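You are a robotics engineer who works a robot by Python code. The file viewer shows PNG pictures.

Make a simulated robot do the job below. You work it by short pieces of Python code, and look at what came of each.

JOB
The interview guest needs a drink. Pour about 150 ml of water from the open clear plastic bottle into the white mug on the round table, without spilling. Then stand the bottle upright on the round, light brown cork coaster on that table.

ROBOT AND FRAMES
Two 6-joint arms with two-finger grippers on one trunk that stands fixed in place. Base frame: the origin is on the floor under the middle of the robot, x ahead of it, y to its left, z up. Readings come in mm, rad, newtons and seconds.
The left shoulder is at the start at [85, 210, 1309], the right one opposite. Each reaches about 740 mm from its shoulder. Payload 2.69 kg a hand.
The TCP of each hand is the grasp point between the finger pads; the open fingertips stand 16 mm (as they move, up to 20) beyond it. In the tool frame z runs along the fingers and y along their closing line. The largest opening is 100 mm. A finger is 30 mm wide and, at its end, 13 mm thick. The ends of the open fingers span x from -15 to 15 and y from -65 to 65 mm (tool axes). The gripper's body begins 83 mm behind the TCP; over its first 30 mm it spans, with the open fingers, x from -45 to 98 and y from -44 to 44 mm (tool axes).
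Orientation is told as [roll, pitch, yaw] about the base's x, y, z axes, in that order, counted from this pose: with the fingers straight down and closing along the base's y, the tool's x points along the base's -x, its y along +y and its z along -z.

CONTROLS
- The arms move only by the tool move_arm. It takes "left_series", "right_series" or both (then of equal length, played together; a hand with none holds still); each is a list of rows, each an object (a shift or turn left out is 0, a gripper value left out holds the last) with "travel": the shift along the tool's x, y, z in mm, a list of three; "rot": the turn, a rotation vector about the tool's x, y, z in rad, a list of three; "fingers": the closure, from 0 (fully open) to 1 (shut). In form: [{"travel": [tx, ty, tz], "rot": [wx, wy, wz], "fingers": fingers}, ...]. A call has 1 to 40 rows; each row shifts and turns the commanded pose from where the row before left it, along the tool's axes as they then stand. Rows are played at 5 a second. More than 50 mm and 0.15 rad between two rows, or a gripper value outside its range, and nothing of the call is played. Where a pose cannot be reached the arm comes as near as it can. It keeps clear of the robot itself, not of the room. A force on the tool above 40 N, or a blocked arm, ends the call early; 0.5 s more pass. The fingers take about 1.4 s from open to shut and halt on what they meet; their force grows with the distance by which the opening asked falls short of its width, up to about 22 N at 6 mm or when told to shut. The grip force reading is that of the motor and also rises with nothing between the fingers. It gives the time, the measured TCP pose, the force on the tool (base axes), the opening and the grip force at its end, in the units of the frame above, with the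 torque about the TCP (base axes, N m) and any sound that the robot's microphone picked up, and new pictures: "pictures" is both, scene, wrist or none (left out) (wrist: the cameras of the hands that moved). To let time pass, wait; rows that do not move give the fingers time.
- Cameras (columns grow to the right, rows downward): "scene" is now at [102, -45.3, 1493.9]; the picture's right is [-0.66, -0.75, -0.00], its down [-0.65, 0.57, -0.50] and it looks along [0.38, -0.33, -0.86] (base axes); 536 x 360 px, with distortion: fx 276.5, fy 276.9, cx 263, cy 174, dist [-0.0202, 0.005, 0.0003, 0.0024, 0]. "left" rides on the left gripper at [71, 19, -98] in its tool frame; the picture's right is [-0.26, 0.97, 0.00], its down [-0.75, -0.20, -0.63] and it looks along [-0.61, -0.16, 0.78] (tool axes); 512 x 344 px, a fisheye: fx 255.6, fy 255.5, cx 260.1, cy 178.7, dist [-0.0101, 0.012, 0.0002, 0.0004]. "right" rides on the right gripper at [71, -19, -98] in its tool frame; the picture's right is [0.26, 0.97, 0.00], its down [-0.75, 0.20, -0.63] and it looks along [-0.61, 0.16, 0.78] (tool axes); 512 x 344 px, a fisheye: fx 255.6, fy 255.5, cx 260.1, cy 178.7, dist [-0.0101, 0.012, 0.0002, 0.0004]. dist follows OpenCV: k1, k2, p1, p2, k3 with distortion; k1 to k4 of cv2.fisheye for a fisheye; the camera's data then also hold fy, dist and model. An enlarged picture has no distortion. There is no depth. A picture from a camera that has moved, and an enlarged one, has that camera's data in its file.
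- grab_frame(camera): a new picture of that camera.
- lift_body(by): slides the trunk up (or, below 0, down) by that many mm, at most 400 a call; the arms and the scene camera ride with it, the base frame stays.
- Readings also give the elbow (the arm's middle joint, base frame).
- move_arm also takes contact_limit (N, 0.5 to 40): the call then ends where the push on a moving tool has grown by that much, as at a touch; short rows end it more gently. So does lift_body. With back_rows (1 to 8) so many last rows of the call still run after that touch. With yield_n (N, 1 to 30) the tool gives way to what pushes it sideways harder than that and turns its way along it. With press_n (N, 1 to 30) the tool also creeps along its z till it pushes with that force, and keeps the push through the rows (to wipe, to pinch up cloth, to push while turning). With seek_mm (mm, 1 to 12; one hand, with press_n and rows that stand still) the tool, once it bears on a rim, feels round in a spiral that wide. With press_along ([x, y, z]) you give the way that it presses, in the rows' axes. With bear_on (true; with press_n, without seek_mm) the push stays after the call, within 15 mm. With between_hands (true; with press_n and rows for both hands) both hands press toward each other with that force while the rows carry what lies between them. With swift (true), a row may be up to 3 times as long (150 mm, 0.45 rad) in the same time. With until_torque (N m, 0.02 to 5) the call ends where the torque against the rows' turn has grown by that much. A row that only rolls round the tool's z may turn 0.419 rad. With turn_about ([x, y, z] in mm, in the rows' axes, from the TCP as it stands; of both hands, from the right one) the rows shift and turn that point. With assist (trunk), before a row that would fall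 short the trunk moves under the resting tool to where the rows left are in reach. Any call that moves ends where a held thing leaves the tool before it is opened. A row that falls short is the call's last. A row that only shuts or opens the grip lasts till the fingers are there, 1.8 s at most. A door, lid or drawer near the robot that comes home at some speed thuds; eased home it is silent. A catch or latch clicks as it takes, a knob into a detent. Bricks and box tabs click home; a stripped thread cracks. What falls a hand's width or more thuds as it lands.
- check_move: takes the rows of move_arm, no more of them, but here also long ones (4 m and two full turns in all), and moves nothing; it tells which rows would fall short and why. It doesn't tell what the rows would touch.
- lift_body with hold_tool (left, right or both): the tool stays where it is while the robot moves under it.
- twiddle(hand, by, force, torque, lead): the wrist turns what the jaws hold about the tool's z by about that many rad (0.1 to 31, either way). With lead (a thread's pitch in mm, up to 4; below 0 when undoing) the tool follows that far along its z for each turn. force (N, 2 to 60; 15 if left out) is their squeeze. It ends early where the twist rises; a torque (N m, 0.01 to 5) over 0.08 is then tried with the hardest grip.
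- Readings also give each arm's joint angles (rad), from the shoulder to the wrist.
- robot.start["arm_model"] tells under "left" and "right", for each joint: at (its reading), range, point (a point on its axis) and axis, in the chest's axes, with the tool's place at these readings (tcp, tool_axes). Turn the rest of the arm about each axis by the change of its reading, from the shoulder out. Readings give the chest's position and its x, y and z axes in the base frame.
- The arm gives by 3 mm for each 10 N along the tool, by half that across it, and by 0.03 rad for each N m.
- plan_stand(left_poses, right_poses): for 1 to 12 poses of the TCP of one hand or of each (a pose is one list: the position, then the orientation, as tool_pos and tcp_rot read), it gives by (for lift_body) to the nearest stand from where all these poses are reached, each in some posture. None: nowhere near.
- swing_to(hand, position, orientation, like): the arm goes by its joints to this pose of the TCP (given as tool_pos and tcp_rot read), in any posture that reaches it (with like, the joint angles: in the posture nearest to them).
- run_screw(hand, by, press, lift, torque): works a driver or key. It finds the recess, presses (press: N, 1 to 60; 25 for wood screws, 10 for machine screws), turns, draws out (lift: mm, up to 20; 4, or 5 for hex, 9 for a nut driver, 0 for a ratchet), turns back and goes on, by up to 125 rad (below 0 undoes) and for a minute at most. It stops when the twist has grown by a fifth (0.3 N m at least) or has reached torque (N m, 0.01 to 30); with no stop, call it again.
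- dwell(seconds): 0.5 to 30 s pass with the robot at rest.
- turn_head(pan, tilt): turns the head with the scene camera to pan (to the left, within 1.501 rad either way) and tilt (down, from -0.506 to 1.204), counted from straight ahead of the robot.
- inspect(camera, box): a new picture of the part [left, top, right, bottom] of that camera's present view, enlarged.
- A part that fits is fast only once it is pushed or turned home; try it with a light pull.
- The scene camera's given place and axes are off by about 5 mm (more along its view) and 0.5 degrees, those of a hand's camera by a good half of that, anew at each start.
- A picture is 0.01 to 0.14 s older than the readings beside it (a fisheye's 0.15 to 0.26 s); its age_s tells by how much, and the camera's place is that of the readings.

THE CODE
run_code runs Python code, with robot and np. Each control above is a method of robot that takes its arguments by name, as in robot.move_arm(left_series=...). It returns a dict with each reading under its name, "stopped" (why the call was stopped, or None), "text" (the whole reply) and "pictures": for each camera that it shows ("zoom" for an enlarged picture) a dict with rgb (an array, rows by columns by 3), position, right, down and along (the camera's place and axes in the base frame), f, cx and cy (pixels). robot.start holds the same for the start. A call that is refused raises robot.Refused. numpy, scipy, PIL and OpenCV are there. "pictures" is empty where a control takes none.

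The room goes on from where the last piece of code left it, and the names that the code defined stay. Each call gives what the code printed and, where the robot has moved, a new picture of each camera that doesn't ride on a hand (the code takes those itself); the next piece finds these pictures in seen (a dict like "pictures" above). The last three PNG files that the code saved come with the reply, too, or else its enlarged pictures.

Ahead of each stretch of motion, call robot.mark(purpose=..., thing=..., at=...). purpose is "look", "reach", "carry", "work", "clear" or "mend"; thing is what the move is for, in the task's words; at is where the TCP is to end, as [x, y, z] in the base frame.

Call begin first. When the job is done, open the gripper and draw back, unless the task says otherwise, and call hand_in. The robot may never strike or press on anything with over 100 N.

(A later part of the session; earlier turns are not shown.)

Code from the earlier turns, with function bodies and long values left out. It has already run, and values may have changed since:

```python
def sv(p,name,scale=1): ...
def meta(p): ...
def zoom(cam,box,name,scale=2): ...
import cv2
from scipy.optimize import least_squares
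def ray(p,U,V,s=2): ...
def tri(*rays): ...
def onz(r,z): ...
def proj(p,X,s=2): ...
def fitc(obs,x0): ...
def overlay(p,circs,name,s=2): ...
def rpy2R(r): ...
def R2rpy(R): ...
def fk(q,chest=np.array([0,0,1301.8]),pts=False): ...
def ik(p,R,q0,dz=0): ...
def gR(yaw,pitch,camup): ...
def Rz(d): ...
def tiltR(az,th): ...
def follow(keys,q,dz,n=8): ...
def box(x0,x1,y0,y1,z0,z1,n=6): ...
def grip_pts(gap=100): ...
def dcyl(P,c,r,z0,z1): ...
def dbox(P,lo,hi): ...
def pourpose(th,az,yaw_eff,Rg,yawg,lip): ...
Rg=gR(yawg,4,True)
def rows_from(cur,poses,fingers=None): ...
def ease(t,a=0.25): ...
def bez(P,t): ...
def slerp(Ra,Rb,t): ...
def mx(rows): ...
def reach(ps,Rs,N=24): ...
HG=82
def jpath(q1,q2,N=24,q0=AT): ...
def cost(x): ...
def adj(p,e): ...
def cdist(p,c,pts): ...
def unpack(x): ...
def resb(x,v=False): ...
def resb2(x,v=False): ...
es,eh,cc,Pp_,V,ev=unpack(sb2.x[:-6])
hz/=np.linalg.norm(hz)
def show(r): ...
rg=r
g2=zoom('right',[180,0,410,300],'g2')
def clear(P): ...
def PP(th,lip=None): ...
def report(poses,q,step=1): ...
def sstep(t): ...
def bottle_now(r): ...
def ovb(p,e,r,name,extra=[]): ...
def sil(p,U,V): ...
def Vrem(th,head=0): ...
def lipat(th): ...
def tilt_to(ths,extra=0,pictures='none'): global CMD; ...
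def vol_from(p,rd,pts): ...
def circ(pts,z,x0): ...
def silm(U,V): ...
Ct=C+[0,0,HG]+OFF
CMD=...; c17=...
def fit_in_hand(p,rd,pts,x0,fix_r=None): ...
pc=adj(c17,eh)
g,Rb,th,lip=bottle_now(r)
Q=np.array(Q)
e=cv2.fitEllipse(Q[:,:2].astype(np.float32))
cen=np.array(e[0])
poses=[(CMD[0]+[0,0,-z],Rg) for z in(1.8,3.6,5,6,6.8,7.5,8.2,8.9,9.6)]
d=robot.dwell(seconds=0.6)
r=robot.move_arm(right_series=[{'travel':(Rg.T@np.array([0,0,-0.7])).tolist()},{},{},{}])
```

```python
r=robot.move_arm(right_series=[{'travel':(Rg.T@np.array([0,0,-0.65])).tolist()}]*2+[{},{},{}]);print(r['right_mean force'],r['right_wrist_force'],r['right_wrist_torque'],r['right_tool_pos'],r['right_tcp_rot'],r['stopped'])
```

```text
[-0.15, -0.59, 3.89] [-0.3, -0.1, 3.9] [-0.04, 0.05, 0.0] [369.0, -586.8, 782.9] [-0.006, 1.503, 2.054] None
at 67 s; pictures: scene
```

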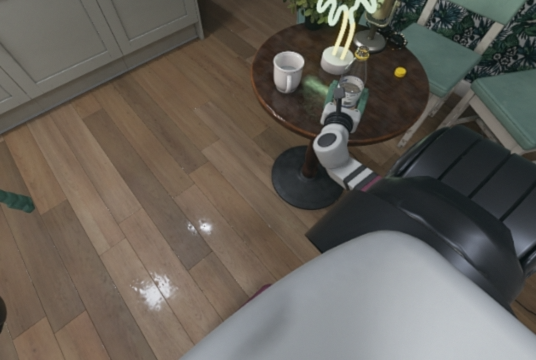

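```python
cur=(np.array(r['right_tool_pos']),Rg);pe3=cur[0]-105*hz+[0,0,28];N=9
poses=[(bez([cur[0],cur[0]-60*hz+[0,0,4],pe3],s),Rg) for s in ease(np.arange(1,N+1)/N,.3)]
rows=rows_from(cur,poses);t=robot.check_move(right_series=rows)['text'];print(t)
robot.mark(purpose='clear',thing='bottle on the cork coaster',at=pe3.round().tolist())
r=robot.move_arm(right_series=[{'fingers':0.0}]);print(r['right_finger_gap'],r['right_wrist_force'],r['stopped'])
if r['right_finger_gap']>92 and 'every row is in reach' in t:
    r=robot.move_arm(right_series=rows,pictures='wrist');CMD=poses[-1];show(r)
    sv(r['pictures']['right'],'r.png',2)
    e1=zoom('scene',[245,5,435,150],'e1');e2=zoom('right',[150,0,380,240],'e2')
```

```text
every row is in reach
99.3 [-0.1, 0.0, 0.0] None
time: 71.3
left_wrist_force: [0.5, -0.7, 0.0]
right_tool_pos: [317.9, -496.3, 810.0]
right_tcp_rot: [-0.003, 1.501, 2.06]
right_wrist_force: [0.3, 0.8, -0.9]
right_wrist_torque: [0.01, 0.0, -0.01]
right_finger_gap: 99.3
right_finger_force: 0.1
right_joint angles: [-0.358, 0.291, 0.0, 1.649, -1.356, -0.997, -1.299]
right_elbow: [-12.8, -290.1, 855.7]
right joints allow a turn about the tool's z of: [4.189, -1.571]
chest position: [1.1, 0.5, 1122.1]
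err [-1.81 -2.21 -0.9 ] [ 0.   -0.01  0.2 ]
e1 {'position': array([ 101.9,  -45.1, 1314.7]), 'right': array([-0.66, -0.75,  0.  ]), 'down': array([-0.65,  0.57, -0.5 ]), 'along': array([ 0.38, -0.33, -0.86]), 'f': 674.1, 'cx': 79.2, 'cy': 415.7, 'age_s': 0.09} (357, 536, 3)
e2 {'position': array([ 290.3, -406.2,  886.2]), 'right': array([-0.84, -0.47,  0.26]), 'down': array([-0.5 ,  0.51, -0.7 ]), 'along': array([ 0.2 , -0.72, -0.66]), 'f': 427.5, 'cx': 242.8, 'cy': 398.3, 'age_s': 0.216} (512, 512, 3)
at 71 s; pictures: scene, r.png, e1.png, e2.png
```

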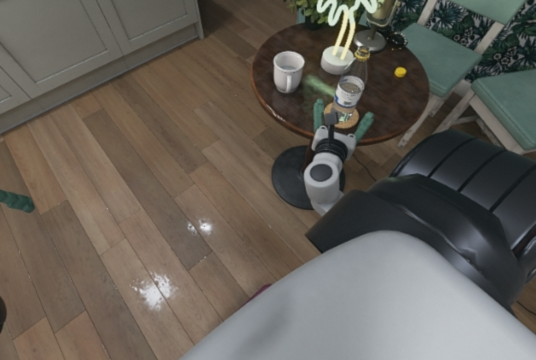

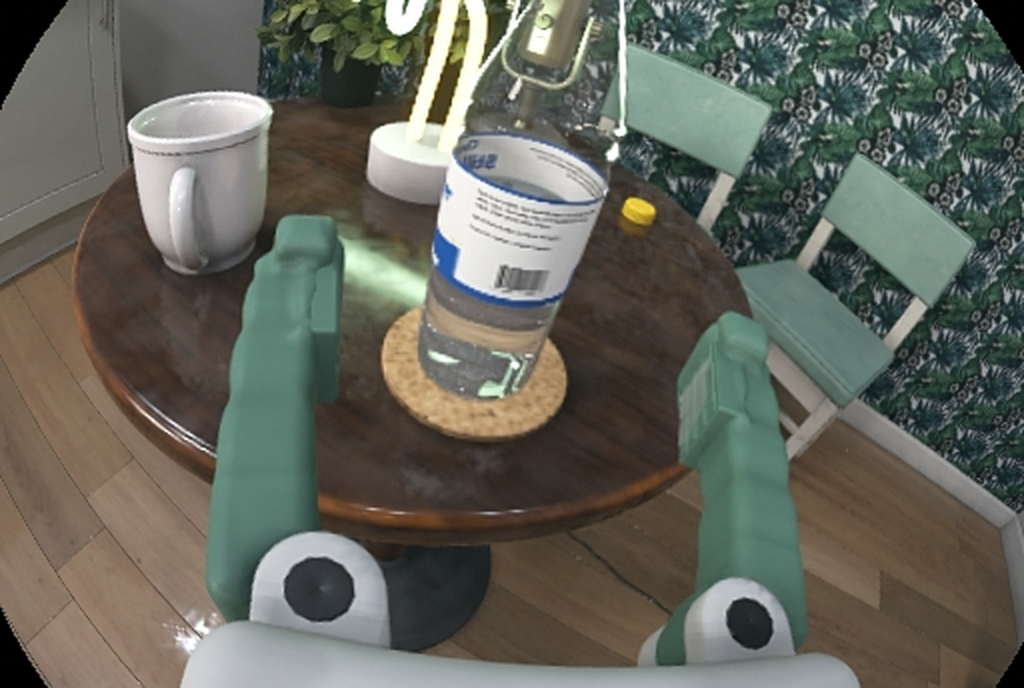

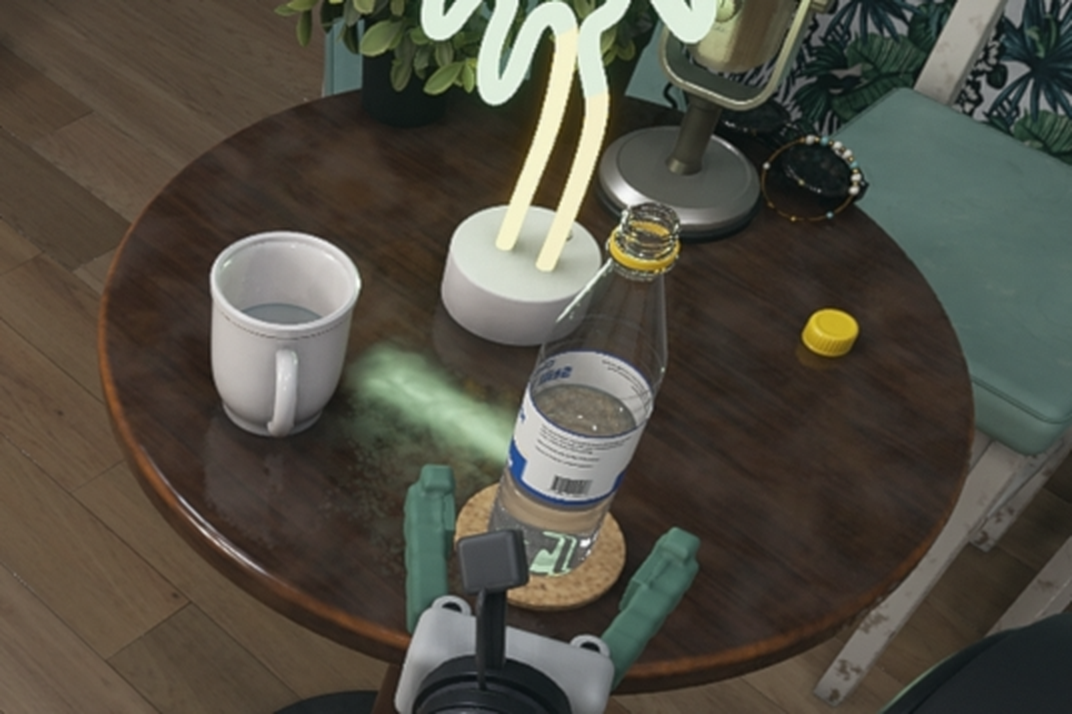

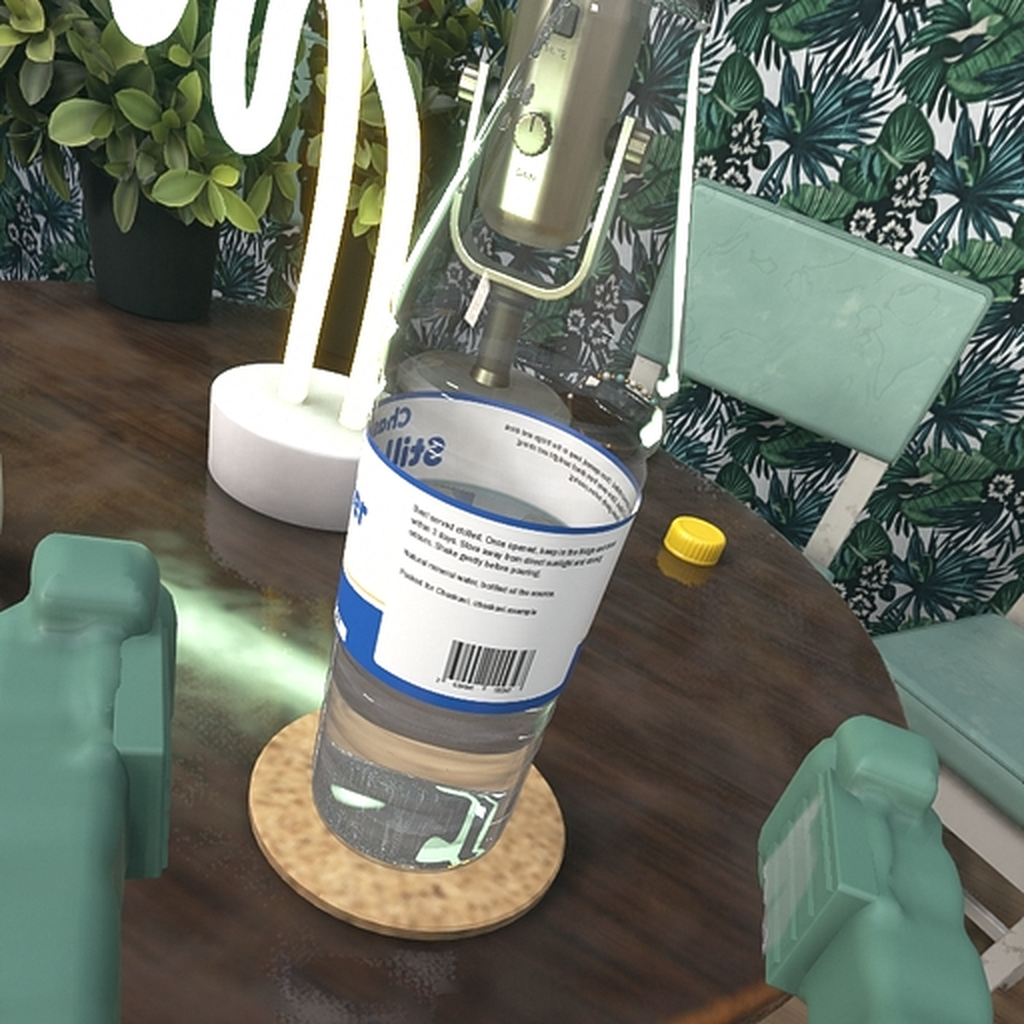

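```python
e3=zoom('scene',[265,50,335,112],'e3');e4=zoom('right',[55,40,200,190],'e4')
```

```text
e3 {'position': array([ 101.9,  -45.1, 1314.7]), 'right': array([-0.66, -0.75,  0.  ]), 'down': array([-0.65,  0.57, -0.5 ]), 'along': array([ 0.38, -0.33, -0.86]), 'f': 1582.1, 'cx': 56.1, 'cy': 711.6, 'age_s': 0.09} (357, 536, 3)
e4 {'position': array([ 290.3, -406.2,  886.2]), 'right': array([-0.84, -0.47,  0.26]), 'down': array([-0.5 ,  0.51, -0.7 ]), 'along': array([ 0.2 , -0.72, -0.66]), 'f': 532.2, 'cx': 639.4, 'cy': 456.9, 'age_s': 0.216} (512, 512, 3)
at 71 s; pictures: e3.png, e4.png
```

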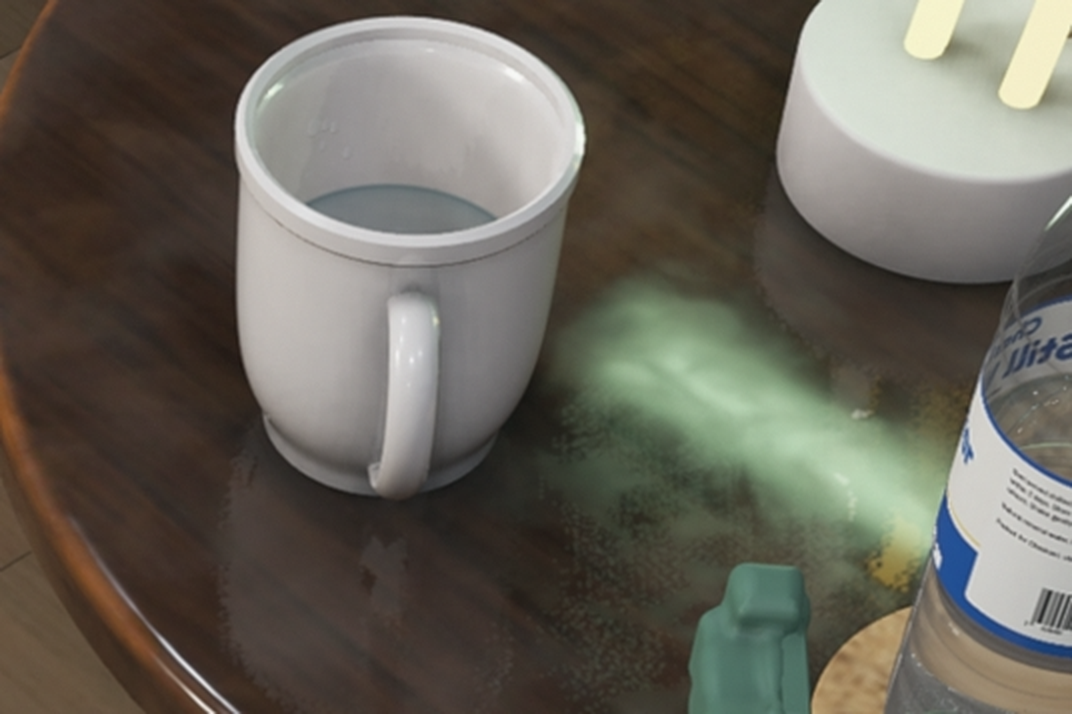

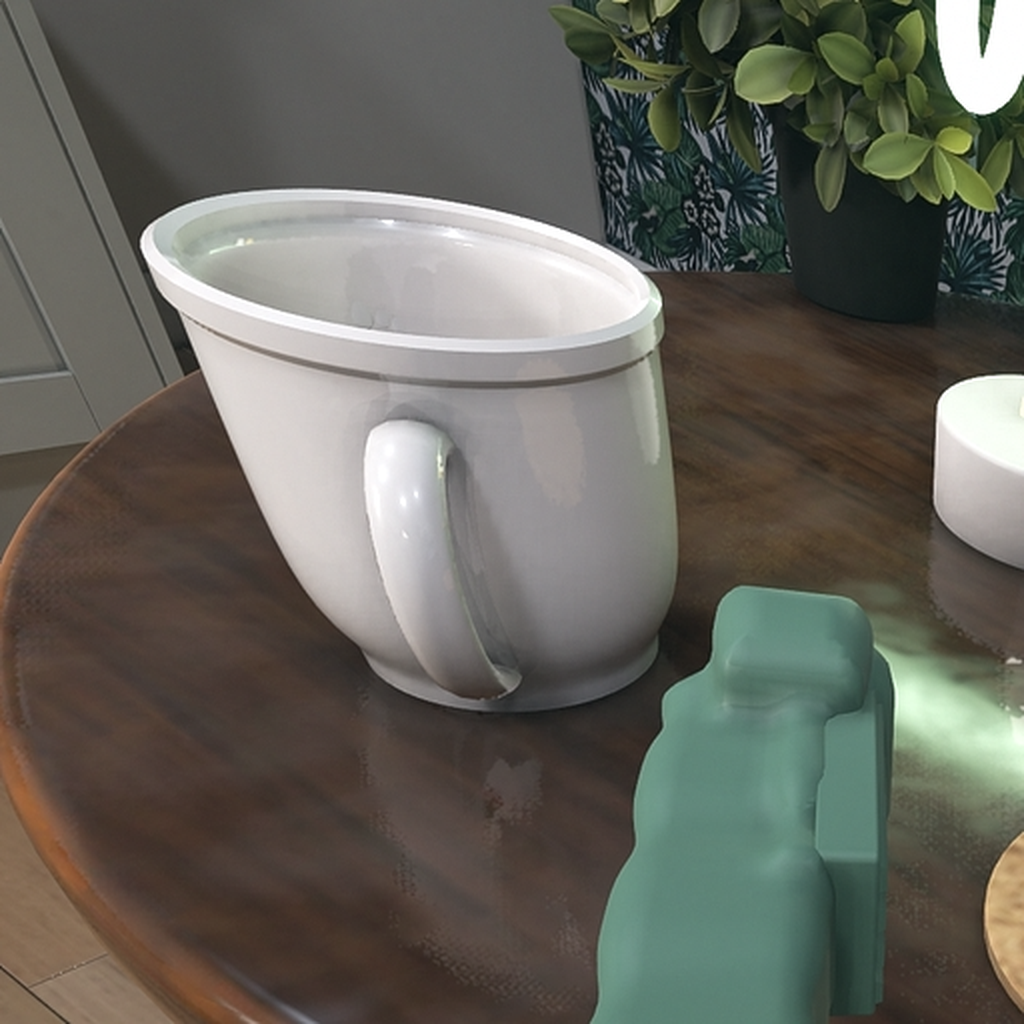

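Request:
hand_in()

```text
Handed in.
```

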